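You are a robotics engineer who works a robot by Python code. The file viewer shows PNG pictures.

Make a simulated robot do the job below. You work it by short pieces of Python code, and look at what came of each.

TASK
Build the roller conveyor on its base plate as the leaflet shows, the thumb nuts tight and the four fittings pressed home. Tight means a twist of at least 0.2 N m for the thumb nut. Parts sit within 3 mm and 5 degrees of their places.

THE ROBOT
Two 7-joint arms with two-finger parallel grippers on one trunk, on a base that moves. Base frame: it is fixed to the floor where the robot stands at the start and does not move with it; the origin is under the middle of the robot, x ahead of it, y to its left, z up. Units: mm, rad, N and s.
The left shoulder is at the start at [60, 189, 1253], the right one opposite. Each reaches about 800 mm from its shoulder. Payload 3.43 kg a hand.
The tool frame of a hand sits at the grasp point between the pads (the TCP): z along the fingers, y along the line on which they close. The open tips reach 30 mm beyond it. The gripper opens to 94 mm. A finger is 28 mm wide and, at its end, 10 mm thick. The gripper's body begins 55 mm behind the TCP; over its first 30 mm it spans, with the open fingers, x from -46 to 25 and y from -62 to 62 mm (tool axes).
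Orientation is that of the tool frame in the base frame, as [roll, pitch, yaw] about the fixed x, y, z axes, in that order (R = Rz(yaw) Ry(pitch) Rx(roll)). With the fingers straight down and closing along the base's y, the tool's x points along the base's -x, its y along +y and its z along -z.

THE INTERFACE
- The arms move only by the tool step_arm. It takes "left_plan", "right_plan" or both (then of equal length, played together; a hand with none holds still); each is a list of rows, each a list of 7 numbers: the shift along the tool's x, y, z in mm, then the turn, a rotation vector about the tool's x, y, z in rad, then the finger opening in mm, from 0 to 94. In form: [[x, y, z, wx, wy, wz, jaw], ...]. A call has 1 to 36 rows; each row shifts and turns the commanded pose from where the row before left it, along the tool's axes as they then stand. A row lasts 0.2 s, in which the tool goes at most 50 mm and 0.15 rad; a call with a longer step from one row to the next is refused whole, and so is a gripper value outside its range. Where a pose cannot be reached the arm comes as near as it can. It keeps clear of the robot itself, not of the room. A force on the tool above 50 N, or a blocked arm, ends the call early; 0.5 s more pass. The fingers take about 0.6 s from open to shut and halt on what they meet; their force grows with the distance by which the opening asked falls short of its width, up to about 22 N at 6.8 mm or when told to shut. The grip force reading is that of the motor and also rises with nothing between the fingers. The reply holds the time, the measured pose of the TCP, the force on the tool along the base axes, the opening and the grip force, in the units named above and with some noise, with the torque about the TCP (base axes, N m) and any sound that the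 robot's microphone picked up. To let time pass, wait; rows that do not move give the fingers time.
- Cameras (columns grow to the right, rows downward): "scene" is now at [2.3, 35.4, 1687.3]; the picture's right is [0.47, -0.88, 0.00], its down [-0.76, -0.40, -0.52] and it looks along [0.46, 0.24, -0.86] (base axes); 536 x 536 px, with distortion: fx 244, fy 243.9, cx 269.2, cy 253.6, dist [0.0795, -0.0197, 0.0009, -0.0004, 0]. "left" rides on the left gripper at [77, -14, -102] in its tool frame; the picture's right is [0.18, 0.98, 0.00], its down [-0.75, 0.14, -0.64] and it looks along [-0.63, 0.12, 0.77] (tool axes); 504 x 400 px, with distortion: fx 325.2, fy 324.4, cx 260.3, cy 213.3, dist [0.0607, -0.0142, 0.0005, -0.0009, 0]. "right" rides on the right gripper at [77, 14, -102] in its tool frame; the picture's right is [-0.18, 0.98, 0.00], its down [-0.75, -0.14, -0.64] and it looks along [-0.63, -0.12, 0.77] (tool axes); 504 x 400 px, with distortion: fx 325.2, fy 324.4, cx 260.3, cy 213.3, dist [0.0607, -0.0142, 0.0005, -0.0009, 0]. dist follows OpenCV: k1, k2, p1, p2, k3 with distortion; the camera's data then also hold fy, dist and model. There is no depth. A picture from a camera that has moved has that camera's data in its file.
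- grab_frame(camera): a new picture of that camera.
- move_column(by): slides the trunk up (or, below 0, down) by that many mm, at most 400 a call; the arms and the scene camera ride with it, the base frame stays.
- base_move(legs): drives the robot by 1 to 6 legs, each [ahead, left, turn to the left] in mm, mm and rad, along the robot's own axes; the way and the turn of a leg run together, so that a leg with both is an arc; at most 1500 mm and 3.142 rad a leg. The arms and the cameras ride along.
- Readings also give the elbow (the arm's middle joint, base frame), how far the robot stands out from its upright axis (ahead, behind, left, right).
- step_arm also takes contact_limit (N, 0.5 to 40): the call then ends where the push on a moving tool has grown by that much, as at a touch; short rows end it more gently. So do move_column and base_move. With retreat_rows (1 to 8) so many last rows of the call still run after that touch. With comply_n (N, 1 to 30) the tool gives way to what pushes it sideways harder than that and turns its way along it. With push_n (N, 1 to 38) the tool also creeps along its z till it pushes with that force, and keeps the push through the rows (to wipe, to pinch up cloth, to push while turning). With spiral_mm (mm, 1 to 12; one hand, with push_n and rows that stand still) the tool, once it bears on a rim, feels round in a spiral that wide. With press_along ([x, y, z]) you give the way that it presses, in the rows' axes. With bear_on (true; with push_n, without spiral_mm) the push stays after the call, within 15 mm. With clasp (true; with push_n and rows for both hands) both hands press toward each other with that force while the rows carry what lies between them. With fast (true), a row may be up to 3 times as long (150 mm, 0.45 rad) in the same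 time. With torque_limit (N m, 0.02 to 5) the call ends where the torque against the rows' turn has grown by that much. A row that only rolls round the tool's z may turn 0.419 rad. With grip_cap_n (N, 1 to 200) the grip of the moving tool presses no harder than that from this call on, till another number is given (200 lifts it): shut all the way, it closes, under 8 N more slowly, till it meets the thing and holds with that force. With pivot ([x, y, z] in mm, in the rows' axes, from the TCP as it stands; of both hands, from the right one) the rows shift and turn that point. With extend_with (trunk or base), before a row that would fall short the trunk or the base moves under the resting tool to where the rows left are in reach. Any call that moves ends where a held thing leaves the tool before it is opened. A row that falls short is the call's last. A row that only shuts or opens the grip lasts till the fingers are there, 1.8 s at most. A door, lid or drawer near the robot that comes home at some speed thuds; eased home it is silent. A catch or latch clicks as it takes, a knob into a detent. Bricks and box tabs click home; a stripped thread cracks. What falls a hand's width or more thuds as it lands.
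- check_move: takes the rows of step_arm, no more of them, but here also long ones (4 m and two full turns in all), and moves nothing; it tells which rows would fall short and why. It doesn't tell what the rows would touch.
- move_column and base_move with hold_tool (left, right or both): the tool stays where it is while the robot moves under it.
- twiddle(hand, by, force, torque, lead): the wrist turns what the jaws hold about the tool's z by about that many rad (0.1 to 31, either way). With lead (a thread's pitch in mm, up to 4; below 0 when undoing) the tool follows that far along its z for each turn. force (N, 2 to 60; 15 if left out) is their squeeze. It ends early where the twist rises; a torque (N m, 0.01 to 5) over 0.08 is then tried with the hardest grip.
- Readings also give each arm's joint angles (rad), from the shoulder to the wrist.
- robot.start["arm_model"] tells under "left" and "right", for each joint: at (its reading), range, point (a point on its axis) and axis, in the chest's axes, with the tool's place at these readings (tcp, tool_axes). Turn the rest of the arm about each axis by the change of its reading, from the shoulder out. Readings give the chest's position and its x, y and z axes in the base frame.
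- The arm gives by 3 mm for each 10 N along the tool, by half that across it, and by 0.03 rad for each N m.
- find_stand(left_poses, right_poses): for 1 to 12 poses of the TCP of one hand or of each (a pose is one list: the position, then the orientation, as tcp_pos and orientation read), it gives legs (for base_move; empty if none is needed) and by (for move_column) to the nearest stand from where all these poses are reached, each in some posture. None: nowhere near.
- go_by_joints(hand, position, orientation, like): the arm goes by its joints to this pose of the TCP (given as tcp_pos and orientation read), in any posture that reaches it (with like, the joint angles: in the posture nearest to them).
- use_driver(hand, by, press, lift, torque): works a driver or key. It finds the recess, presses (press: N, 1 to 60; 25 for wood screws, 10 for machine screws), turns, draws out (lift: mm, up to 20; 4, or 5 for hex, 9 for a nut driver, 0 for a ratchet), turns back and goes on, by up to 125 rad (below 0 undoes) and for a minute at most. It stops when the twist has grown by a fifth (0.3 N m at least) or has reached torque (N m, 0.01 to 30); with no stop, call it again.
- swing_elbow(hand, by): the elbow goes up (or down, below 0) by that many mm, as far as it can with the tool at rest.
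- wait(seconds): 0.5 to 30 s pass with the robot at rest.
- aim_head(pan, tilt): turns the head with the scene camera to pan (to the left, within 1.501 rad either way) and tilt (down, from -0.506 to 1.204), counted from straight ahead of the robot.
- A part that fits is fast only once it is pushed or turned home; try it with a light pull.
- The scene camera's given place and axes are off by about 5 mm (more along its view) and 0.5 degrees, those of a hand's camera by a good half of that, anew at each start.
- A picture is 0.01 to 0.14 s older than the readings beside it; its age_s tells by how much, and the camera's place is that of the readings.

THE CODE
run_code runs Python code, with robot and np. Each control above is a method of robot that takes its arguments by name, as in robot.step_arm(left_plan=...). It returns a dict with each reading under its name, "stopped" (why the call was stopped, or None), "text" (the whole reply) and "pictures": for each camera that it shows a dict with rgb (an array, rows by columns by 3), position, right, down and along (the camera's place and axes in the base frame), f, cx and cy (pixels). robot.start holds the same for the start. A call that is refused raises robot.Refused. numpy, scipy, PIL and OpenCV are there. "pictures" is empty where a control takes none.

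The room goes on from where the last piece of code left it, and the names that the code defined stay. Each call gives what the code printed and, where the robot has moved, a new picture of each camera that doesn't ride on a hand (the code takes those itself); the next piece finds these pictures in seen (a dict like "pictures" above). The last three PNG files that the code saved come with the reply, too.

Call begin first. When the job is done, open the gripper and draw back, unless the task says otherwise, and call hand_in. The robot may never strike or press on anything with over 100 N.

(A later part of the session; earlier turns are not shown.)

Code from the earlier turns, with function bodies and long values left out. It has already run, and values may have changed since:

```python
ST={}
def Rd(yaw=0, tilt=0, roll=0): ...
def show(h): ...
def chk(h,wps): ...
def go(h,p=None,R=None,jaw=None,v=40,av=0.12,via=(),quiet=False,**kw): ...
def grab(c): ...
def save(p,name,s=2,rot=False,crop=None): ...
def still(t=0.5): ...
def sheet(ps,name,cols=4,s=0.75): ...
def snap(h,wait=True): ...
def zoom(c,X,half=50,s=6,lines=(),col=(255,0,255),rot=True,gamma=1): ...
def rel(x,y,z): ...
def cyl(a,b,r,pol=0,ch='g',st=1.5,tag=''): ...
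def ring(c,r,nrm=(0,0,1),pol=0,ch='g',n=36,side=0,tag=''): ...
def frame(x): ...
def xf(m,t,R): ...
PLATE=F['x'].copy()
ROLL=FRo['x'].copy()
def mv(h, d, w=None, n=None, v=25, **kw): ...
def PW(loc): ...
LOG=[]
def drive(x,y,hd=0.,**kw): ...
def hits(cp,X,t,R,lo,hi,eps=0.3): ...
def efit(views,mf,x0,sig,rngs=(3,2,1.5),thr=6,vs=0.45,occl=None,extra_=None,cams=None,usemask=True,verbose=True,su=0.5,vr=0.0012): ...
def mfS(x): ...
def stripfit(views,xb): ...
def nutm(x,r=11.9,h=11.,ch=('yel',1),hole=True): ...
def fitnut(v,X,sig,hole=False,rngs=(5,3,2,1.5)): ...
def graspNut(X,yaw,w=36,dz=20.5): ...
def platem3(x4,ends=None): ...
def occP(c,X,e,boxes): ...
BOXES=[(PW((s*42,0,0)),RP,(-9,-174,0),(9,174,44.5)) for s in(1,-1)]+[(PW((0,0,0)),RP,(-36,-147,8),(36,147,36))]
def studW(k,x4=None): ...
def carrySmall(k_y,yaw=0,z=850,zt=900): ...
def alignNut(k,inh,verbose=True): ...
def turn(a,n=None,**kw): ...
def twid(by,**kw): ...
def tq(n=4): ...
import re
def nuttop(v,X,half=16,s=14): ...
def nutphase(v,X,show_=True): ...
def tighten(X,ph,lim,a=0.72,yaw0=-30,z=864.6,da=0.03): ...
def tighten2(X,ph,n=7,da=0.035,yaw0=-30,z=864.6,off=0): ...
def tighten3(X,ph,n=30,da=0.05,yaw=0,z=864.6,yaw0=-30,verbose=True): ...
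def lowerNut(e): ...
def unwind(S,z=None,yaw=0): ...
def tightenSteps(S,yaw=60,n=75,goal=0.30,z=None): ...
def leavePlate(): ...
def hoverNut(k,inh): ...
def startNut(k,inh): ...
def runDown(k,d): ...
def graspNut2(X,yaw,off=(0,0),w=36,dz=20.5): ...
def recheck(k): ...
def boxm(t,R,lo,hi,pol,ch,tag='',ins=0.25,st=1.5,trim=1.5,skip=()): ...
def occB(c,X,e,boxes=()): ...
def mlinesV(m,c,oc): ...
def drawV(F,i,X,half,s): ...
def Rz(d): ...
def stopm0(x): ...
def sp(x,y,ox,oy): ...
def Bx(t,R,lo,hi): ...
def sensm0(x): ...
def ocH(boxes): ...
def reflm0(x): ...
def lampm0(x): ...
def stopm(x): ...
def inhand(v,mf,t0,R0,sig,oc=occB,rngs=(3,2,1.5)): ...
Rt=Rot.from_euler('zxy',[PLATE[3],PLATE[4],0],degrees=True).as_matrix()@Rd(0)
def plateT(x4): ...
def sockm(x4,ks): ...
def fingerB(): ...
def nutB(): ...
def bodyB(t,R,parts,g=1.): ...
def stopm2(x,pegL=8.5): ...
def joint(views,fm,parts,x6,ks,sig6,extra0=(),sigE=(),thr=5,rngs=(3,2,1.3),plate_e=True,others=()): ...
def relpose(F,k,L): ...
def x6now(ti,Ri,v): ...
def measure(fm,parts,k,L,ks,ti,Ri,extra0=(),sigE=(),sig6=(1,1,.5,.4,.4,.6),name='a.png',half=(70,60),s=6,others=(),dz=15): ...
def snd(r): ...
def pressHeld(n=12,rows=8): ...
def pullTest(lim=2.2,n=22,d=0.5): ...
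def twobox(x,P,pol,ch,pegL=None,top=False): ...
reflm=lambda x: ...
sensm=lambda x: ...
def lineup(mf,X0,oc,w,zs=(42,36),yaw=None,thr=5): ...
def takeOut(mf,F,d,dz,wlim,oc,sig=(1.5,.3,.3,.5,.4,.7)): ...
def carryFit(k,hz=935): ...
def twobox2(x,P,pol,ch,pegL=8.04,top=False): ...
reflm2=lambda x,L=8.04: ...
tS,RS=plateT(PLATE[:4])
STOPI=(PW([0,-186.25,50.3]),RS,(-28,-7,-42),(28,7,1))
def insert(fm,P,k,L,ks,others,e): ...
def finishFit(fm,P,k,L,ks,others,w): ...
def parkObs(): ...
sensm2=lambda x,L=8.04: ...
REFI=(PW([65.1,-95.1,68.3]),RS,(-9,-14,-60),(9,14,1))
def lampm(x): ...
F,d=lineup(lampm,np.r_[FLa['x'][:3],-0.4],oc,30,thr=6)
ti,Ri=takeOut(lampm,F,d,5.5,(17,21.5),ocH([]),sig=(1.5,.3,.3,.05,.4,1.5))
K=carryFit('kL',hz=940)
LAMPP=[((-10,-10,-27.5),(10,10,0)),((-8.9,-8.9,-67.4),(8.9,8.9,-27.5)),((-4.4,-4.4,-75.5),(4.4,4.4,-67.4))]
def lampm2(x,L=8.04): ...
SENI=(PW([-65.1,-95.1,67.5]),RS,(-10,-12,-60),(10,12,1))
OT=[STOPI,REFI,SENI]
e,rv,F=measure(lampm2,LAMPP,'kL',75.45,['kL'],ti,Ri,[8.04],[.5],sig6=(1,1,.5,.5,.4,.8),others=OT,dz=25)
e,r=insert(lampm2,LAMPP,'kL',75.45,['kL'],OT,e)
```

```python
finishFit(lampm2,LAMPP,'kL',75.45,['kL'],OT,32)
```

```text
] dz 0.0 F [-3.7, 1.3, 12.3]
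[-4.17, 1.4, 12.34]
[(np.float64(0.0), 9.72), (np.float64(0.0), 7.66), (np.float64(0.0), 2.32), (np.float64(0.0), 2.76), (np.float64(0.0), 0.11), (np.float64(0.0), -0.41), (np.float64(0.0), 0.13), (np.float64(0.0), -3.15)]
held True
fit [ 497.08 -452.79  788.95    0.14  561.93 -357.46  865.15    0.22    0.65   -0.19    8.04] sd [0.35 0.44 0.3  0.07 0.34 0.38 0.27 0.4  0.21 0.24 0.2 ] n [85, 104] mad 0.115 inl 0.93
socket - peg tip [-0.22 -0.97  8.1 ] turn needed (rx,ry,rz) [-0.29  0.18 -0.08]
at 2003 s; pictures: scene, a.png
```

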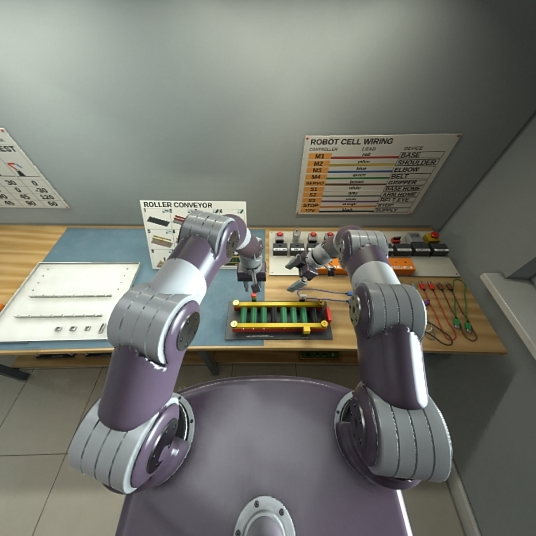

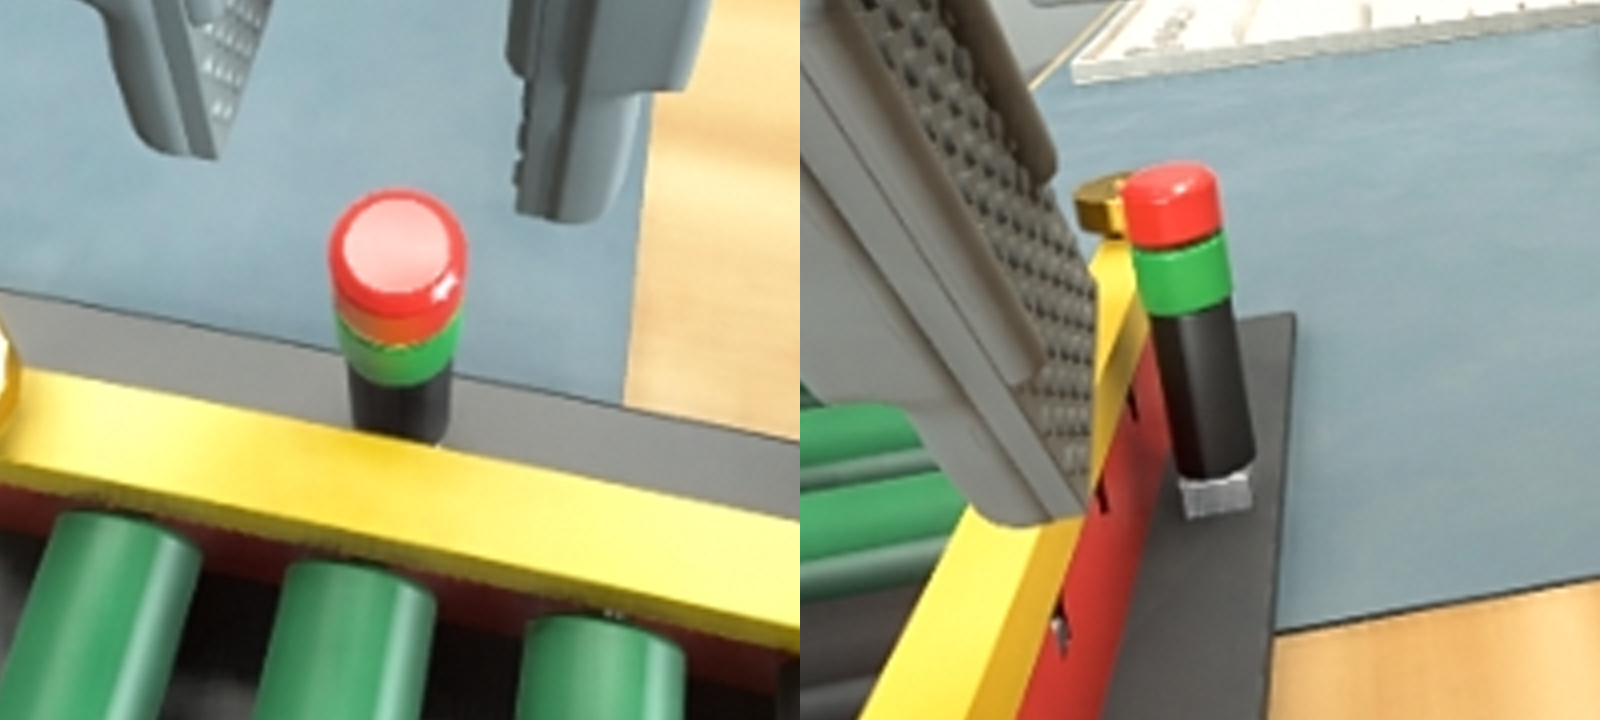

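```python
go('right',(460,-740,1000),Rd(90,0),via=[((600,-620,985),Rd(90,10))],quiet=True,v=25);go('right',rel(280,-440,1000),Rd(0),quiet=True)
IV=[]
for p in [(545,-345,960),(550,-440,965),(550,-540,965),(560,-440,1040)]:
    go('left',p,Rd(0),jaw=94,quiet=True,v=25);IV.append(snap('left'))
sheet(IV,'a.png',2,1.9)
```

```text
(pose re-synced)
at 2017 s; pictures: scene, a.png
```

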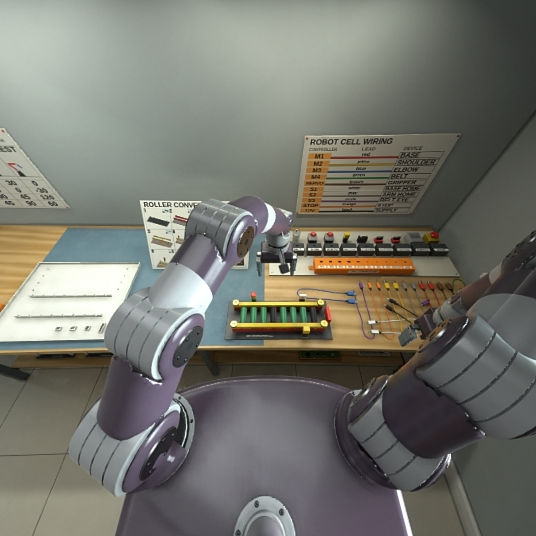

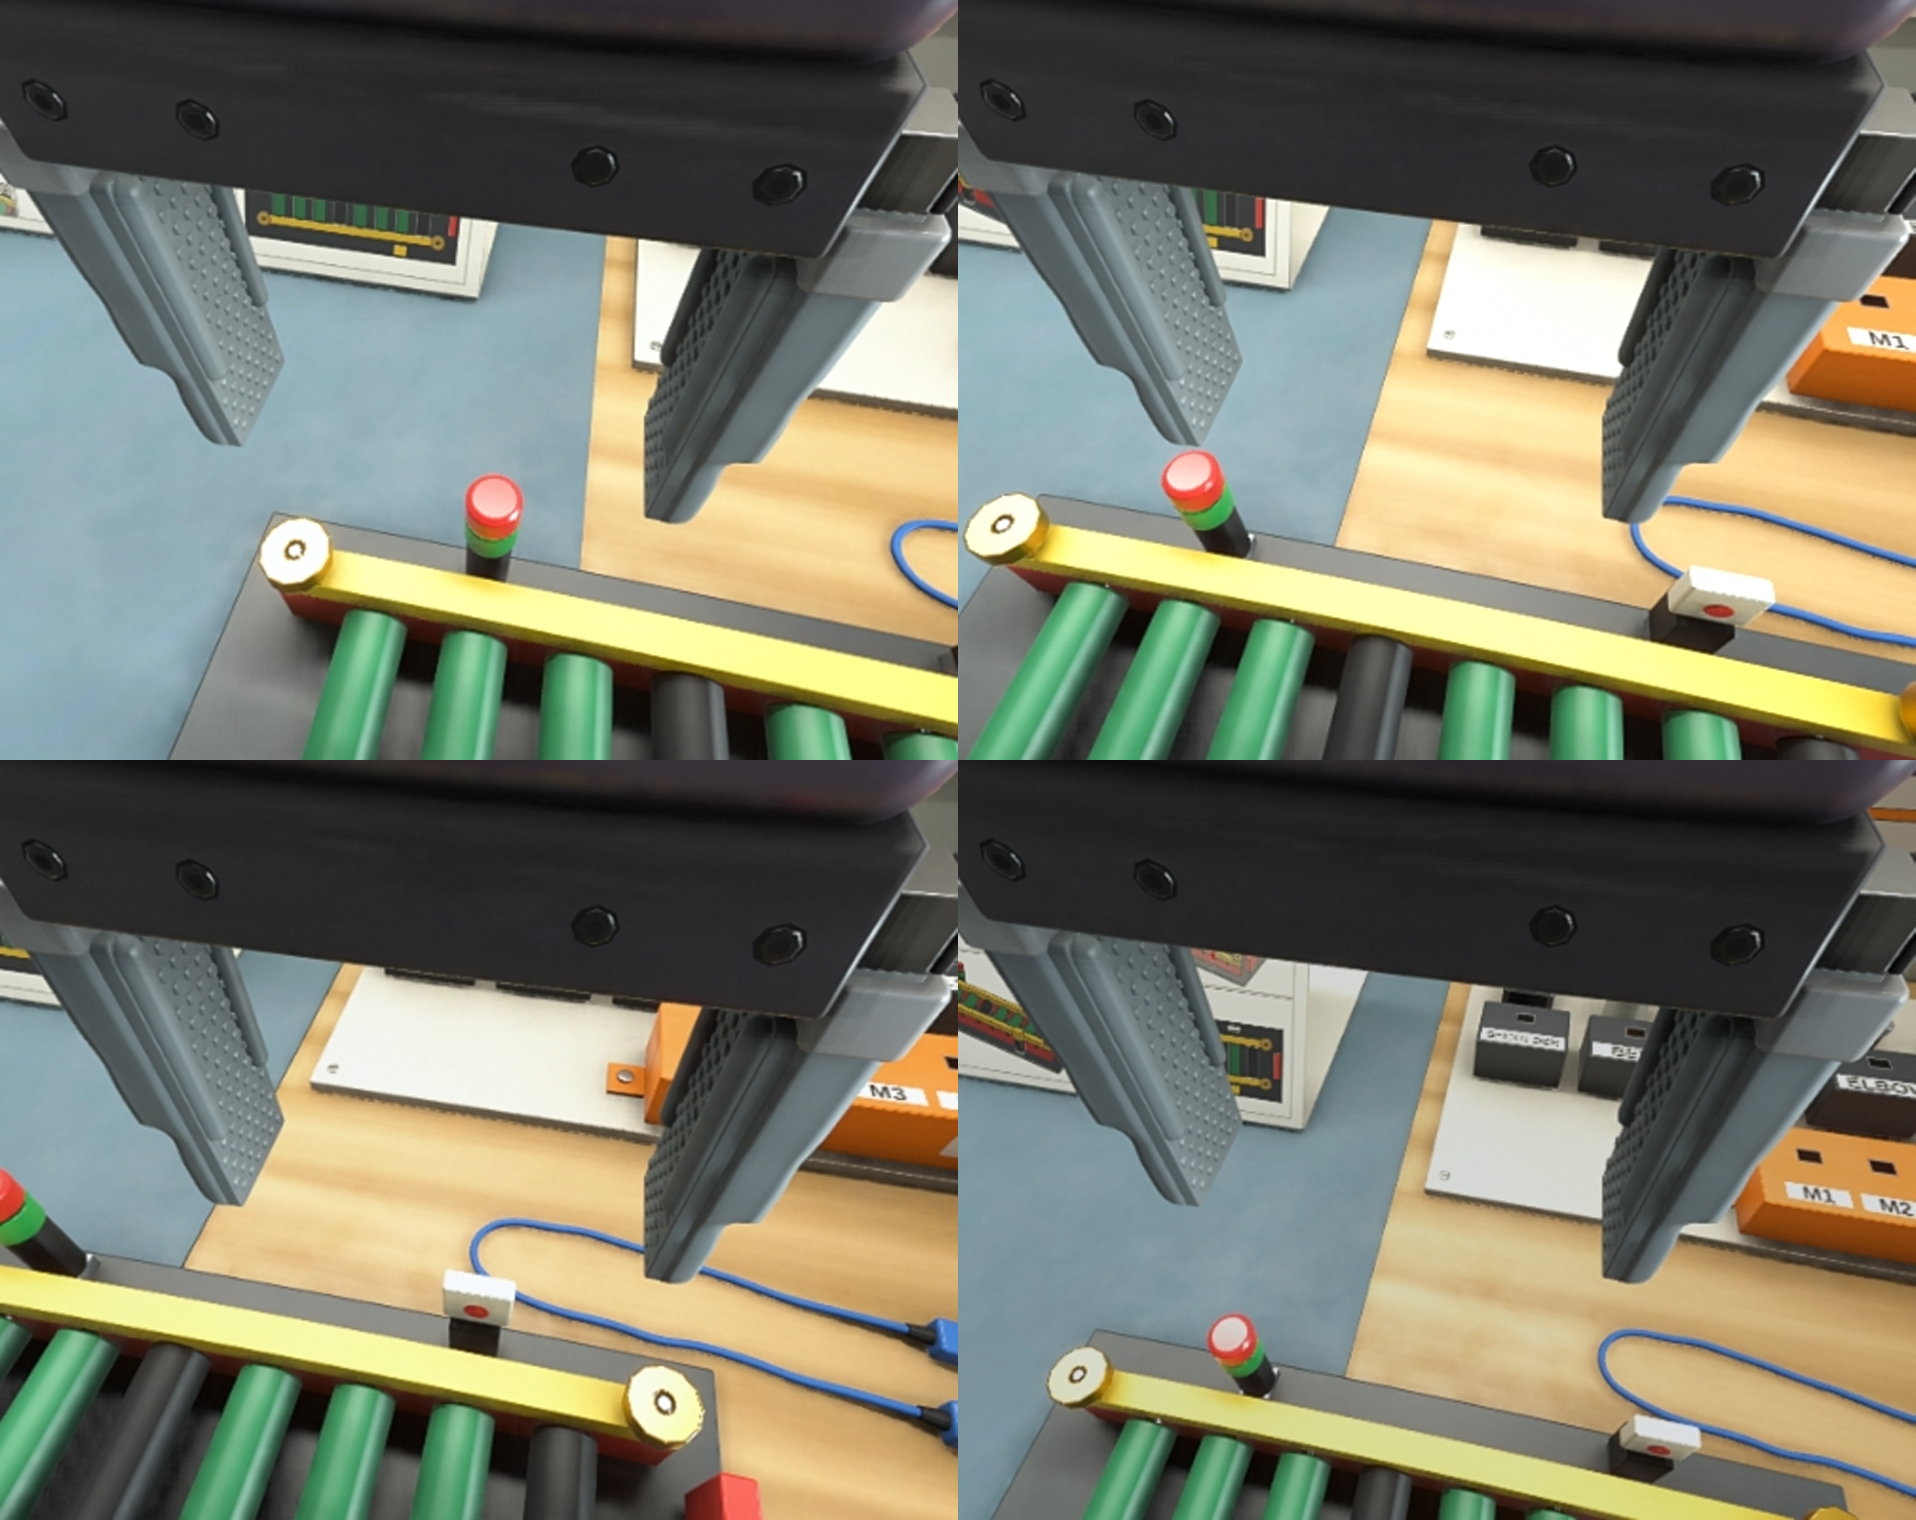

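```python
go('left',(540,-440,1000),Rd(0),quiet=True);drive(-30,-520)
IV=[]
for p in [(455,-345,950),(460,-440,950),(460,-540,950),(415,-440,1050)]:
    go('left',p,Rd(0),jaw=94,quiet=True,v=25);IV.append(snap('left'))
sheet(IV,'a.png',2,1.9)
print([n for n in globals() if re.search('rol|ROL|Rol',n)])
```

```text
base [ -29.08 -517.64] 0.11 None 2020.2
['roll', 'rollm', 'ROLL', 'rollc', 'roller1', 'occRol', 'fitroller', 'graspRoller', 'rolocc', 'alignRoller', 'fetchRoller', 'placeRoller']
at 2028 s; pictures: scene, a.png
```

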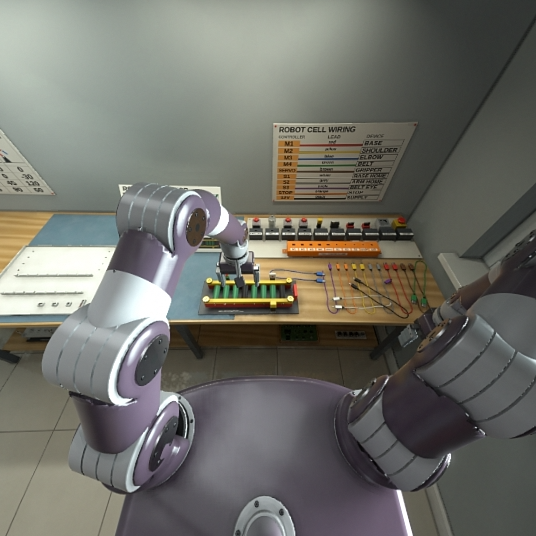

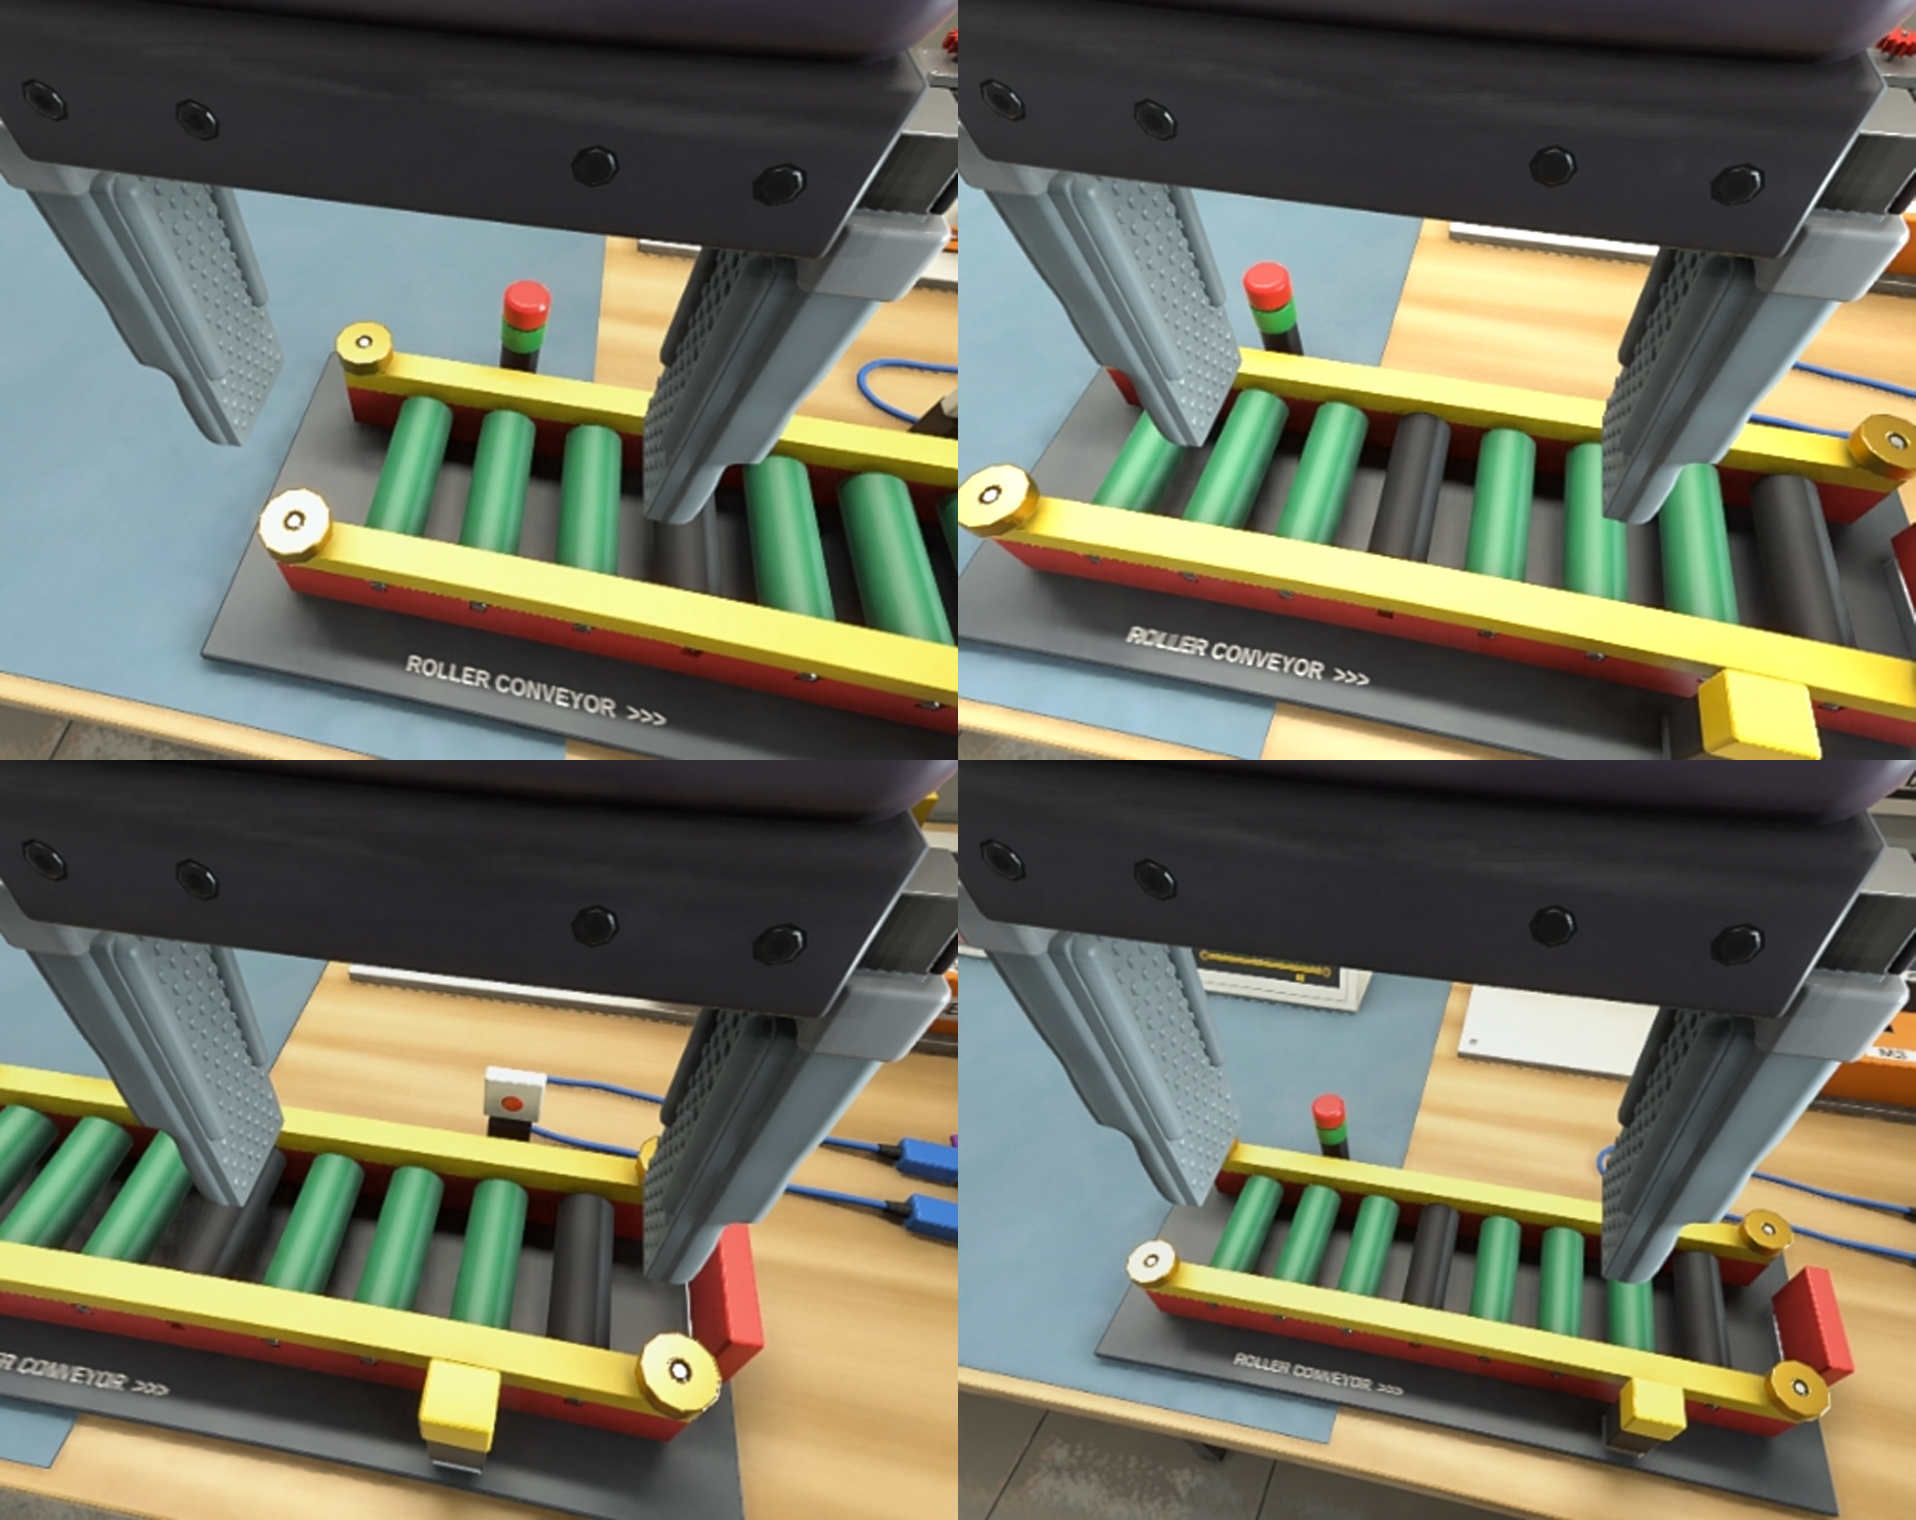

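```python
print(ROLL)
TV=[]
for p in [(455,-440,930)]: pass
go('left',(480,-440,985),Rd(90),quiet=True,via=[((480,-440,1020),Rd(45))])
for y in (-330,-410,-490,-570):
    go('left',(483,y,935),Rd(90),quiet=True,v=25);TV.append(snap('left'))
go('left',(470,-440,1020),Rd(0),quiet=True,via=[((483,-500,1010),Rd(90))])
sheet(TV,'a.png',2,1.9)
```

```text
[566.07 367.61 797.95  38.07  -0.47  11.62  33.64   2.5   47.  ]
   (pose re-synced)
at 2043 s; pictures: scene, a.png
```

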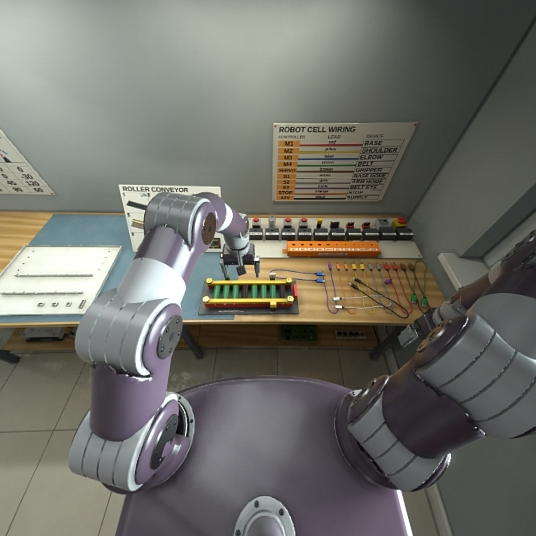

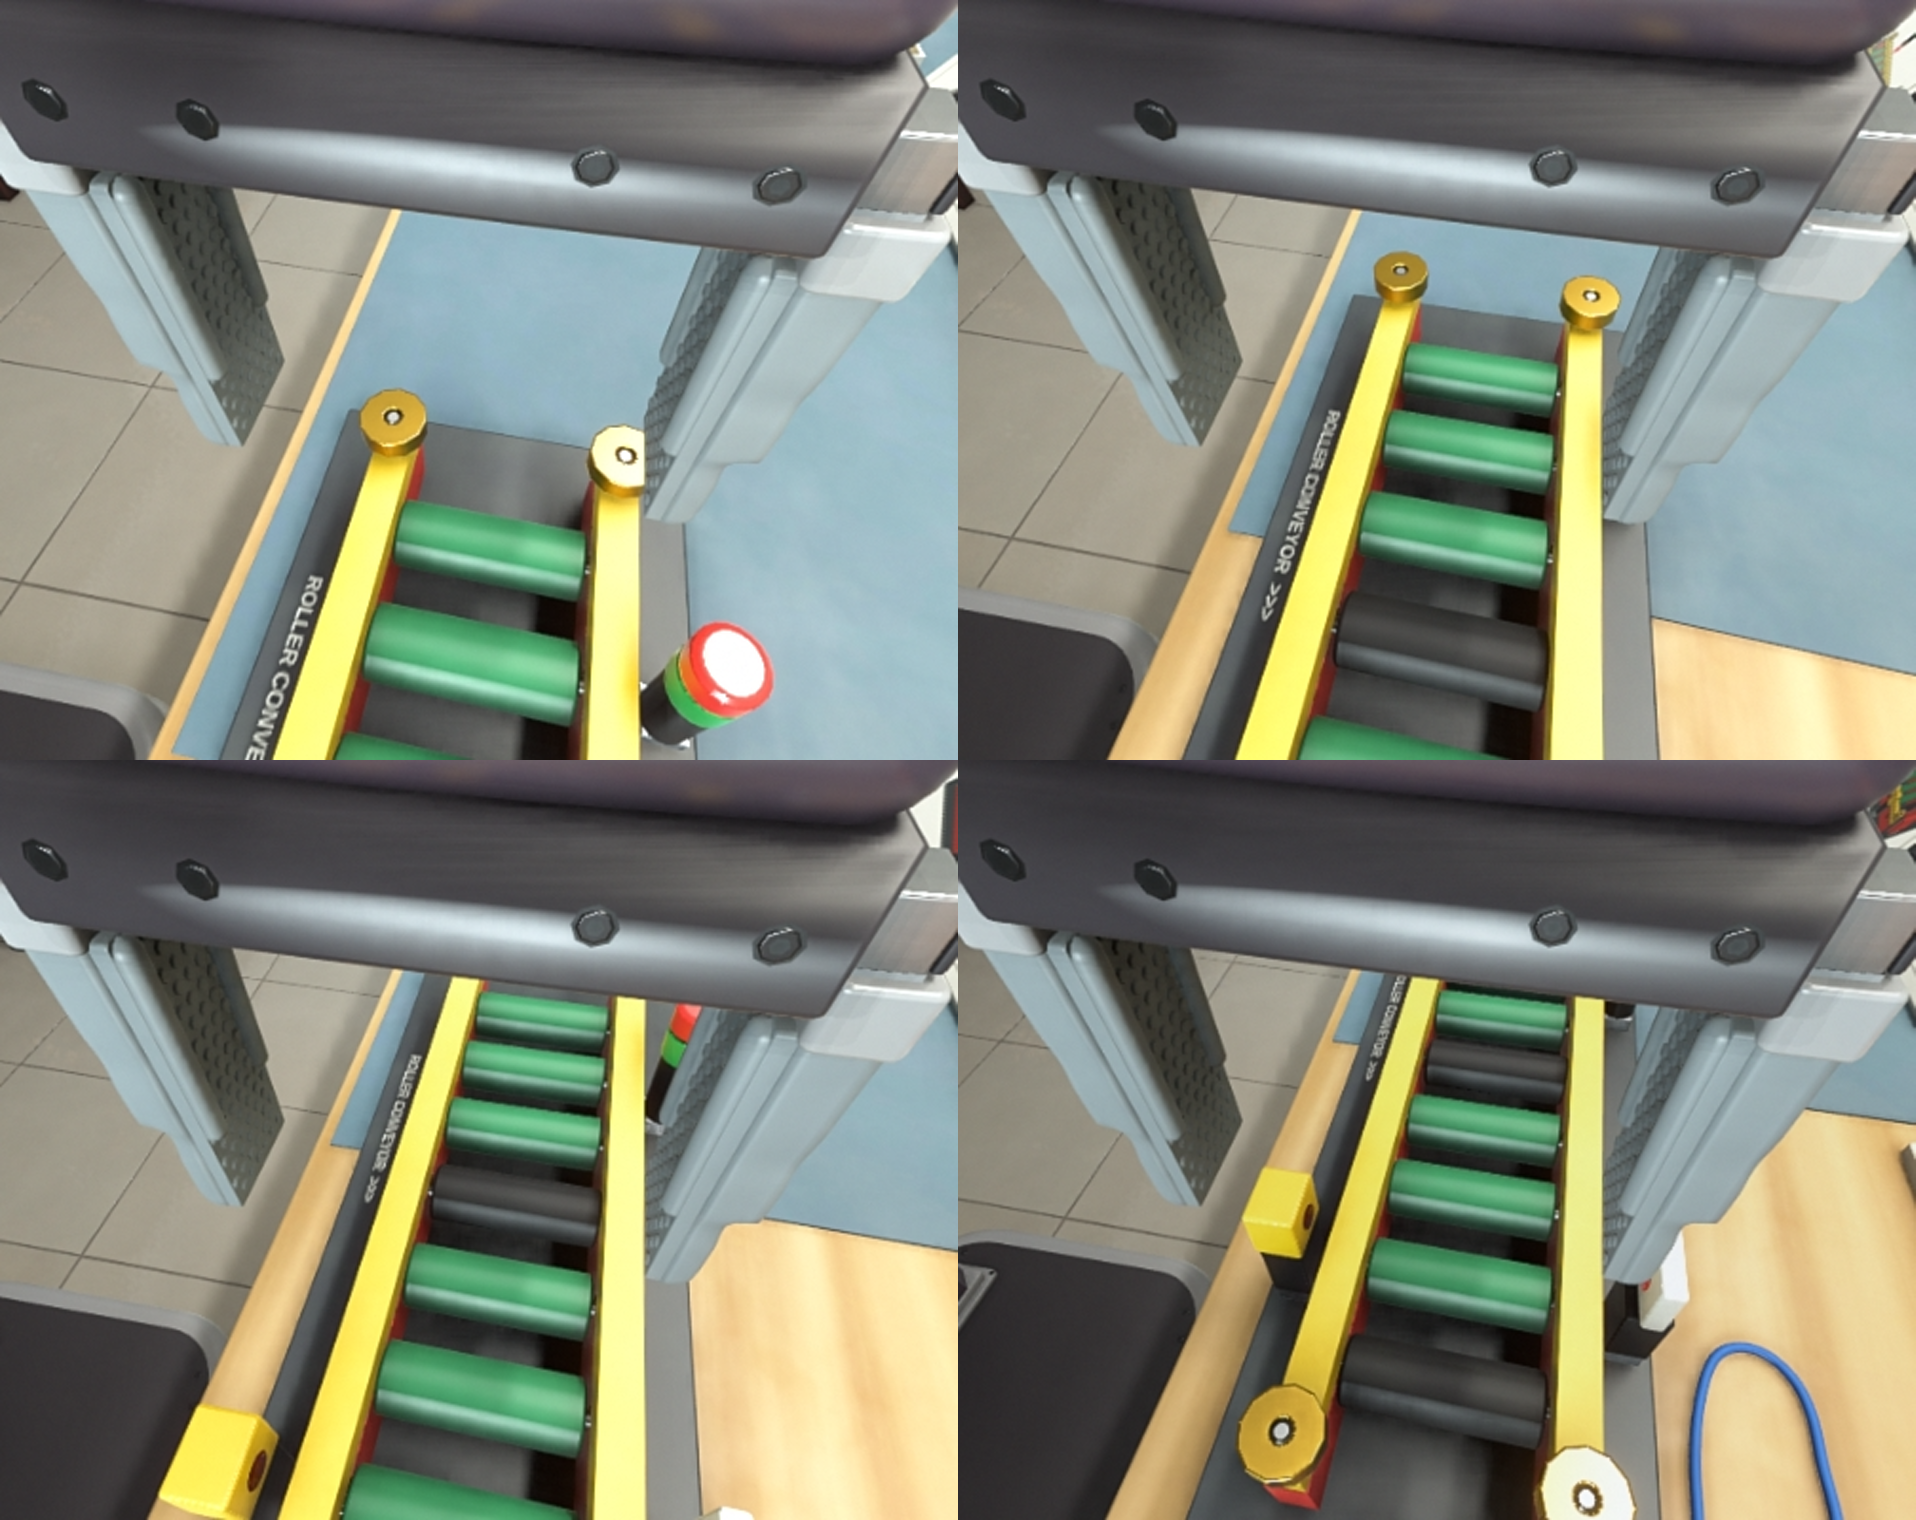

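```python
cols='GGGBGGGB'
def allm(x):
    t,R=plateT(x[:4]);m=[]
    for i in range(8):
        c=np.array([x[4+3*i],(3.5-i)*38.07+x[5+3*i],23+x[6+3*i]]);u=np.array([1.,0,0]);pc=(1,'grn') if cols[i]=='G' else (0,'g')
        m+=[cyl(c-u*28,c+u*28,11.62,*pc,st=5,tag='c')]+[ring(c+sg*u*33.64,11.4,u,*pc,n=36,tag=('e',sg,c[2])) for sg in(1,-1)]
    m=xf(m,t,R)
    m+=[e for e in platem3(x[:4]) if e['tag'] in('e','ef','el','er')]
    for k in('FL','FR','BL','BR'): m+=nutm(studW(k,x[:4])+[0,0,.3],12.1,8.7,hole=True)[::2]
    return m
def ocA(c,X,e):
    g=e['tag']
    if g in('e','ef','el','er'): return occP(c,X,e,BOXES+nutB()+OT)
    ok=np.ones(len(X),bool)
    if g=='c' or g[0]=='e':
        for b in nutB()+OT: ok&=~hits(c['position'],X,*b)
        if g!='c':
            d=c['position']-X;n=X-e['c'];ok&=(n*d).sum(1)/np.linalg.norm(d,axis=1)/np.linalg.norm(n,axis=1)>0.35
    return ok
F=efit(TV,allm,np.r_[PLATE[:4],np.zeros(24)],np.r_[1,1,.5,.15,np.tile([2,1.5,1.5],8)],occl=ocA,rngs=(4,3,2,1.5),thr=4,verbose=False);F['mf']=allm;F['oc']=ocA
print(F['x'][:4]);print(F['x'][4:].reshape(8,3).round(2));print(F['sd'][4:].reshape(8,3).round(2).max(0))
sheet([drawV(F,i,PW([0,y,25]),(110,110),4) for i,y in((1,70),(3,-70))],'a.png',2,1)
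```

```text
[ 497.34 -452.99  789.65    0.06]
[[-0.26  1.42 -1.7 ]
 [-0.32  1.16 -1.77]
 [-0.45  0.86 -1.8 ]
 [ 2.63 -0.45  3.02]
 [-0.41  0.76 -1.97]
 [-0.61  0.31 -1.91]
 [-0.27  0.3  -1.64]
 [-1.02  0.13 -1.13]]
[0.09 0.23 0.49]
at 2043 s; pictures: a.png
```

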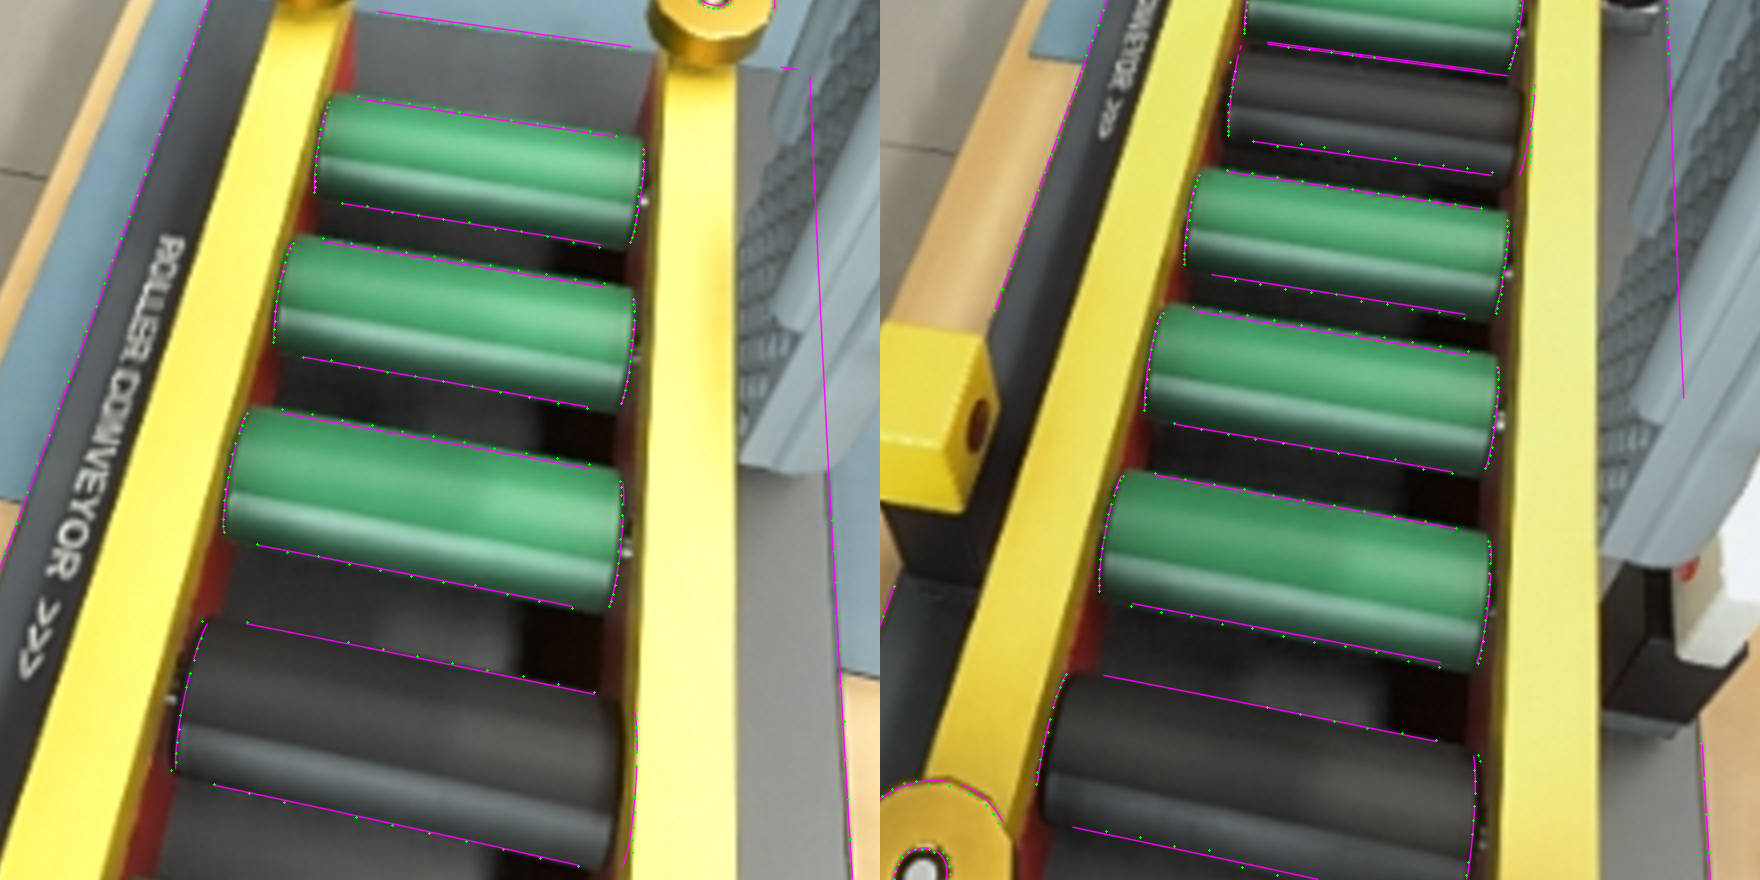

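```python
x4=F['x'][:4].copy();cams=F['cams'];off=F['x'][4:].reshape(8,3)
def one(x,i=3):
    t,R=plateT(x4);c=np.array([x[0],(3.5-i)*38.07+0.75+x[1],23-1.85+x[2]]);u=np.array([1.,0,0])
    return xf([ring(c-u*33.64,11.4,u,-1,'red',n=48,tag=('e',-1,0)),ring(c+u*33.64,11.4,u,-1,'red',n=48,tag=('e',1,0)),cyl(c-u*28,c+u*28,11.62,1,'g',st=3,tag='c')],t,R)
G=efit(TV[1:],one,[1.2,0,0],[1.5,.5,.5],occl=ocA,rngs=(2,1.5,1.2),thr=2.5,cams=cams[1:]);G['mf']=one;G['oc']=ocA
X=PW([0,19,25])
sheet([drawV(G,0,X,(70,40),8),zoom(cams[1],X,(70,40),8,gamma=0.6)],'a.png',1,1)
for xo in (-33.64,33.64): print(xo)
ims=[]
for sx in(-1,1):
    Xe=PW([sx*34,19,25]);t,R=plateT(x4)
    for vi in (1,2):
        ims.append(zoom(cams[vi],Xe,(22,22),10,gamma=0.6))
sheet(ims,'b.png',4,1)
```

```text
fit [1.3  0.6  0.23] sd [0.06 0.13 0.23] n [48, 63, 65] mad 0.484 inl 0.58
-33.64
33.64
at 2043 s; pictures: a.png, b.png
```

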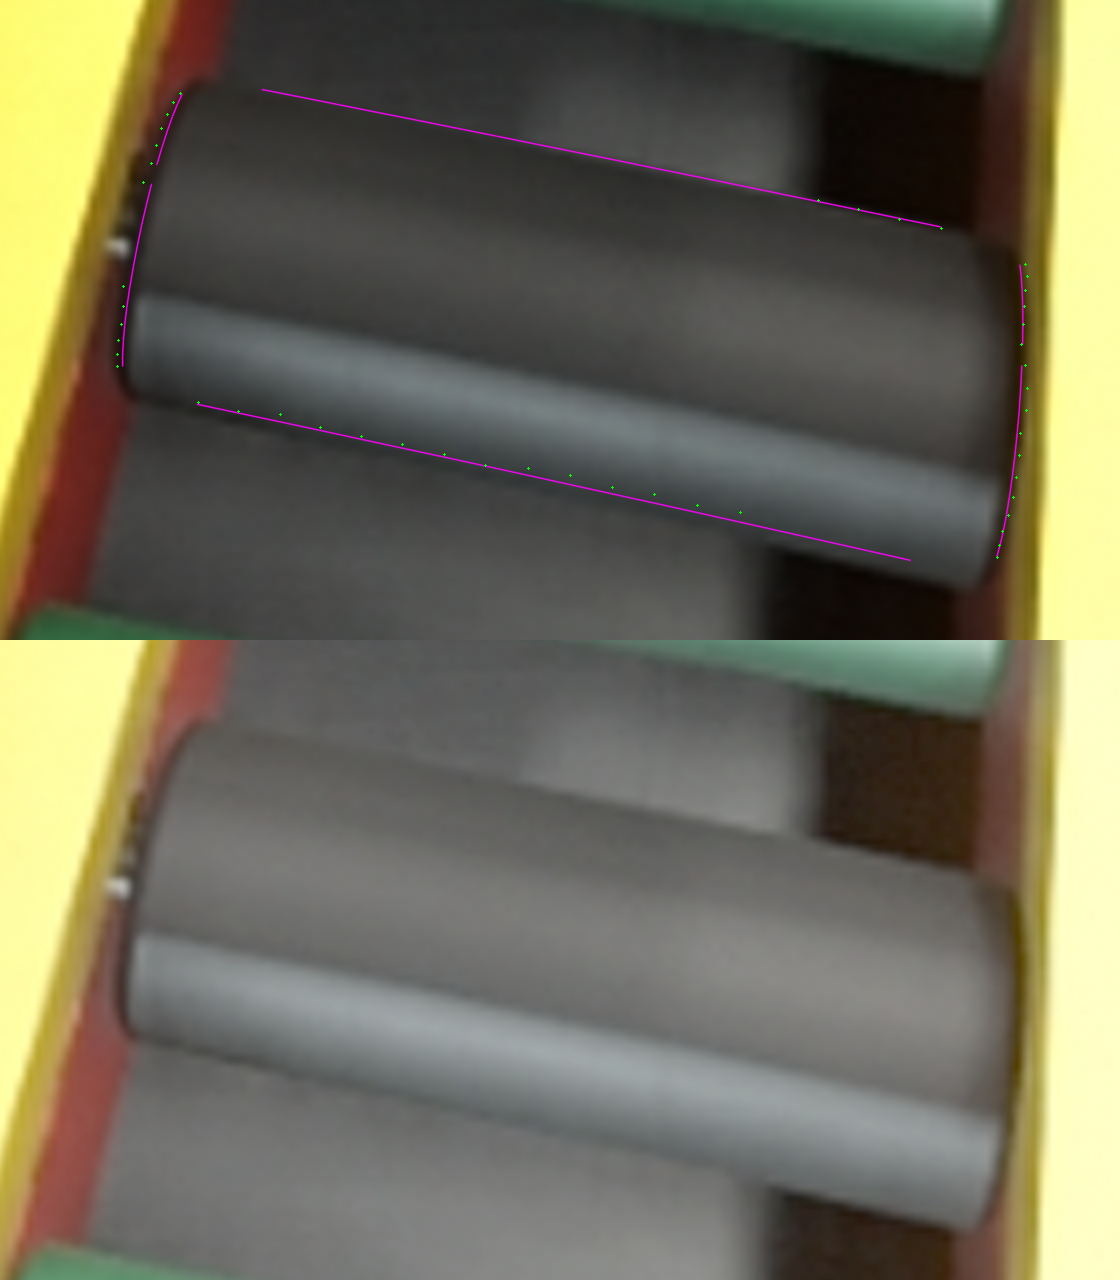

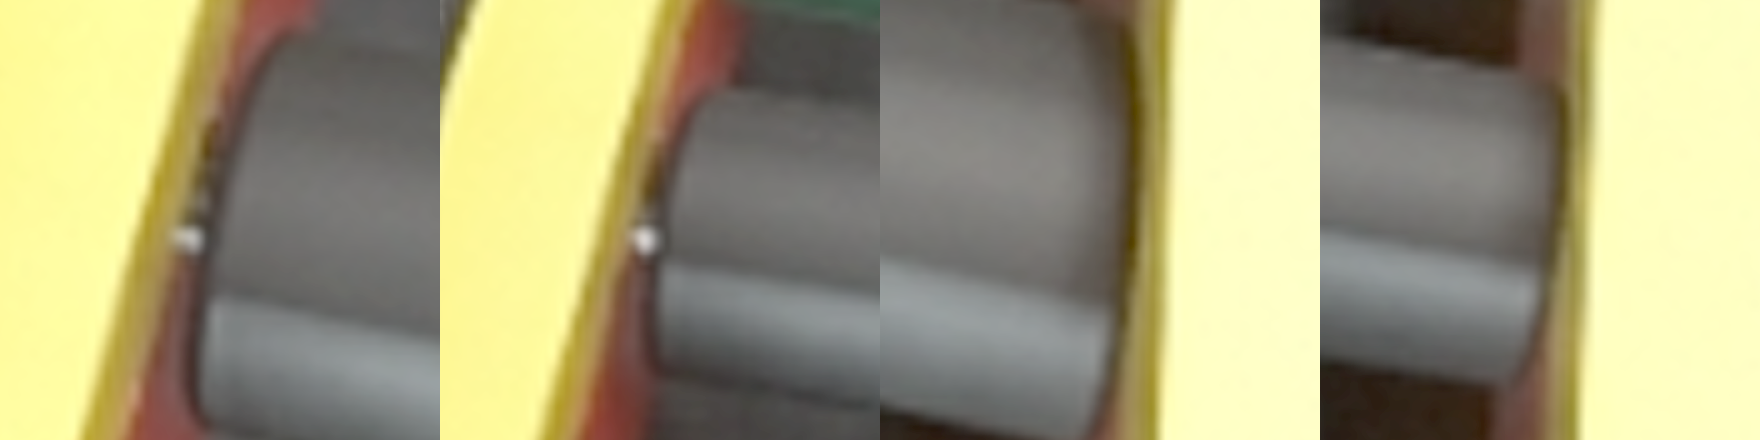

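```python
go('left',rel(400,300,1040),Rd(0),jaw=94,v=25);still(2);show('right')
s=grab('scene');save(s,'a.png',3,False,crop=(0,170,536,370))
print([l[2][l[2].find('heard'):][:12] for l in LOG if 'heard' in l[2]])
```

```text
(pose re-synced)
left p [ 370.41 -219.81 1041.71] ypr [0.1  0.12 0.2 ] F [ 1.73 -0.8  -0.4 ] T [0.   0.   0.01] w 93.9 gf 0.1 stop: None t 2045.2
right p [ 250.54 -963.38  999.48] ypr [0.15 0.05 0.09] F [-1.03 -0.25  0.1 ] T [-0.05 -0.02  0.  ] w 93.8 gf 0.1 stop: None t 2047.2
['heard: snap\n', 'heard: snap', 'heard: snap\n', 'heard: snap\n']
at 2047 s; pictures: scene, a.png
```

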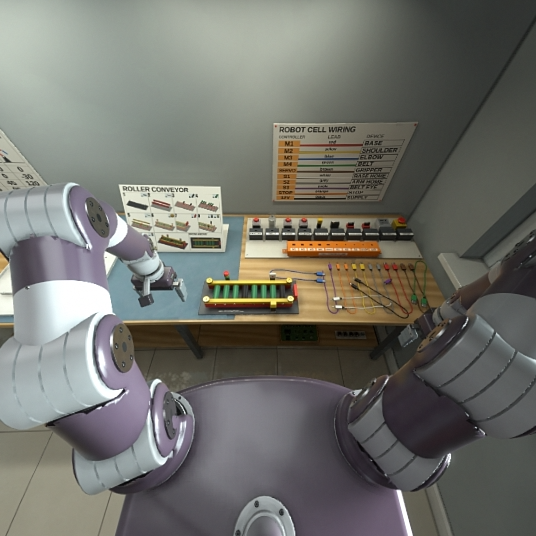

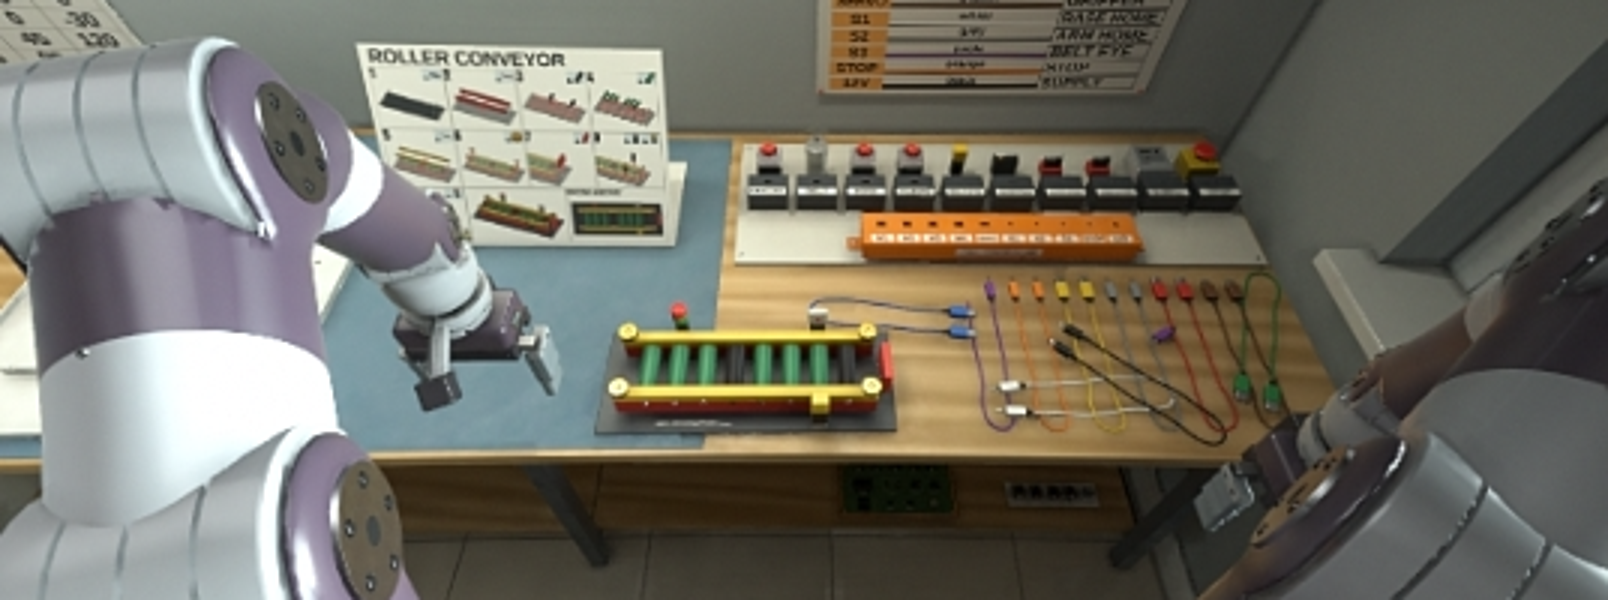

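Request:
hand_in()

```text
Handed in.
```

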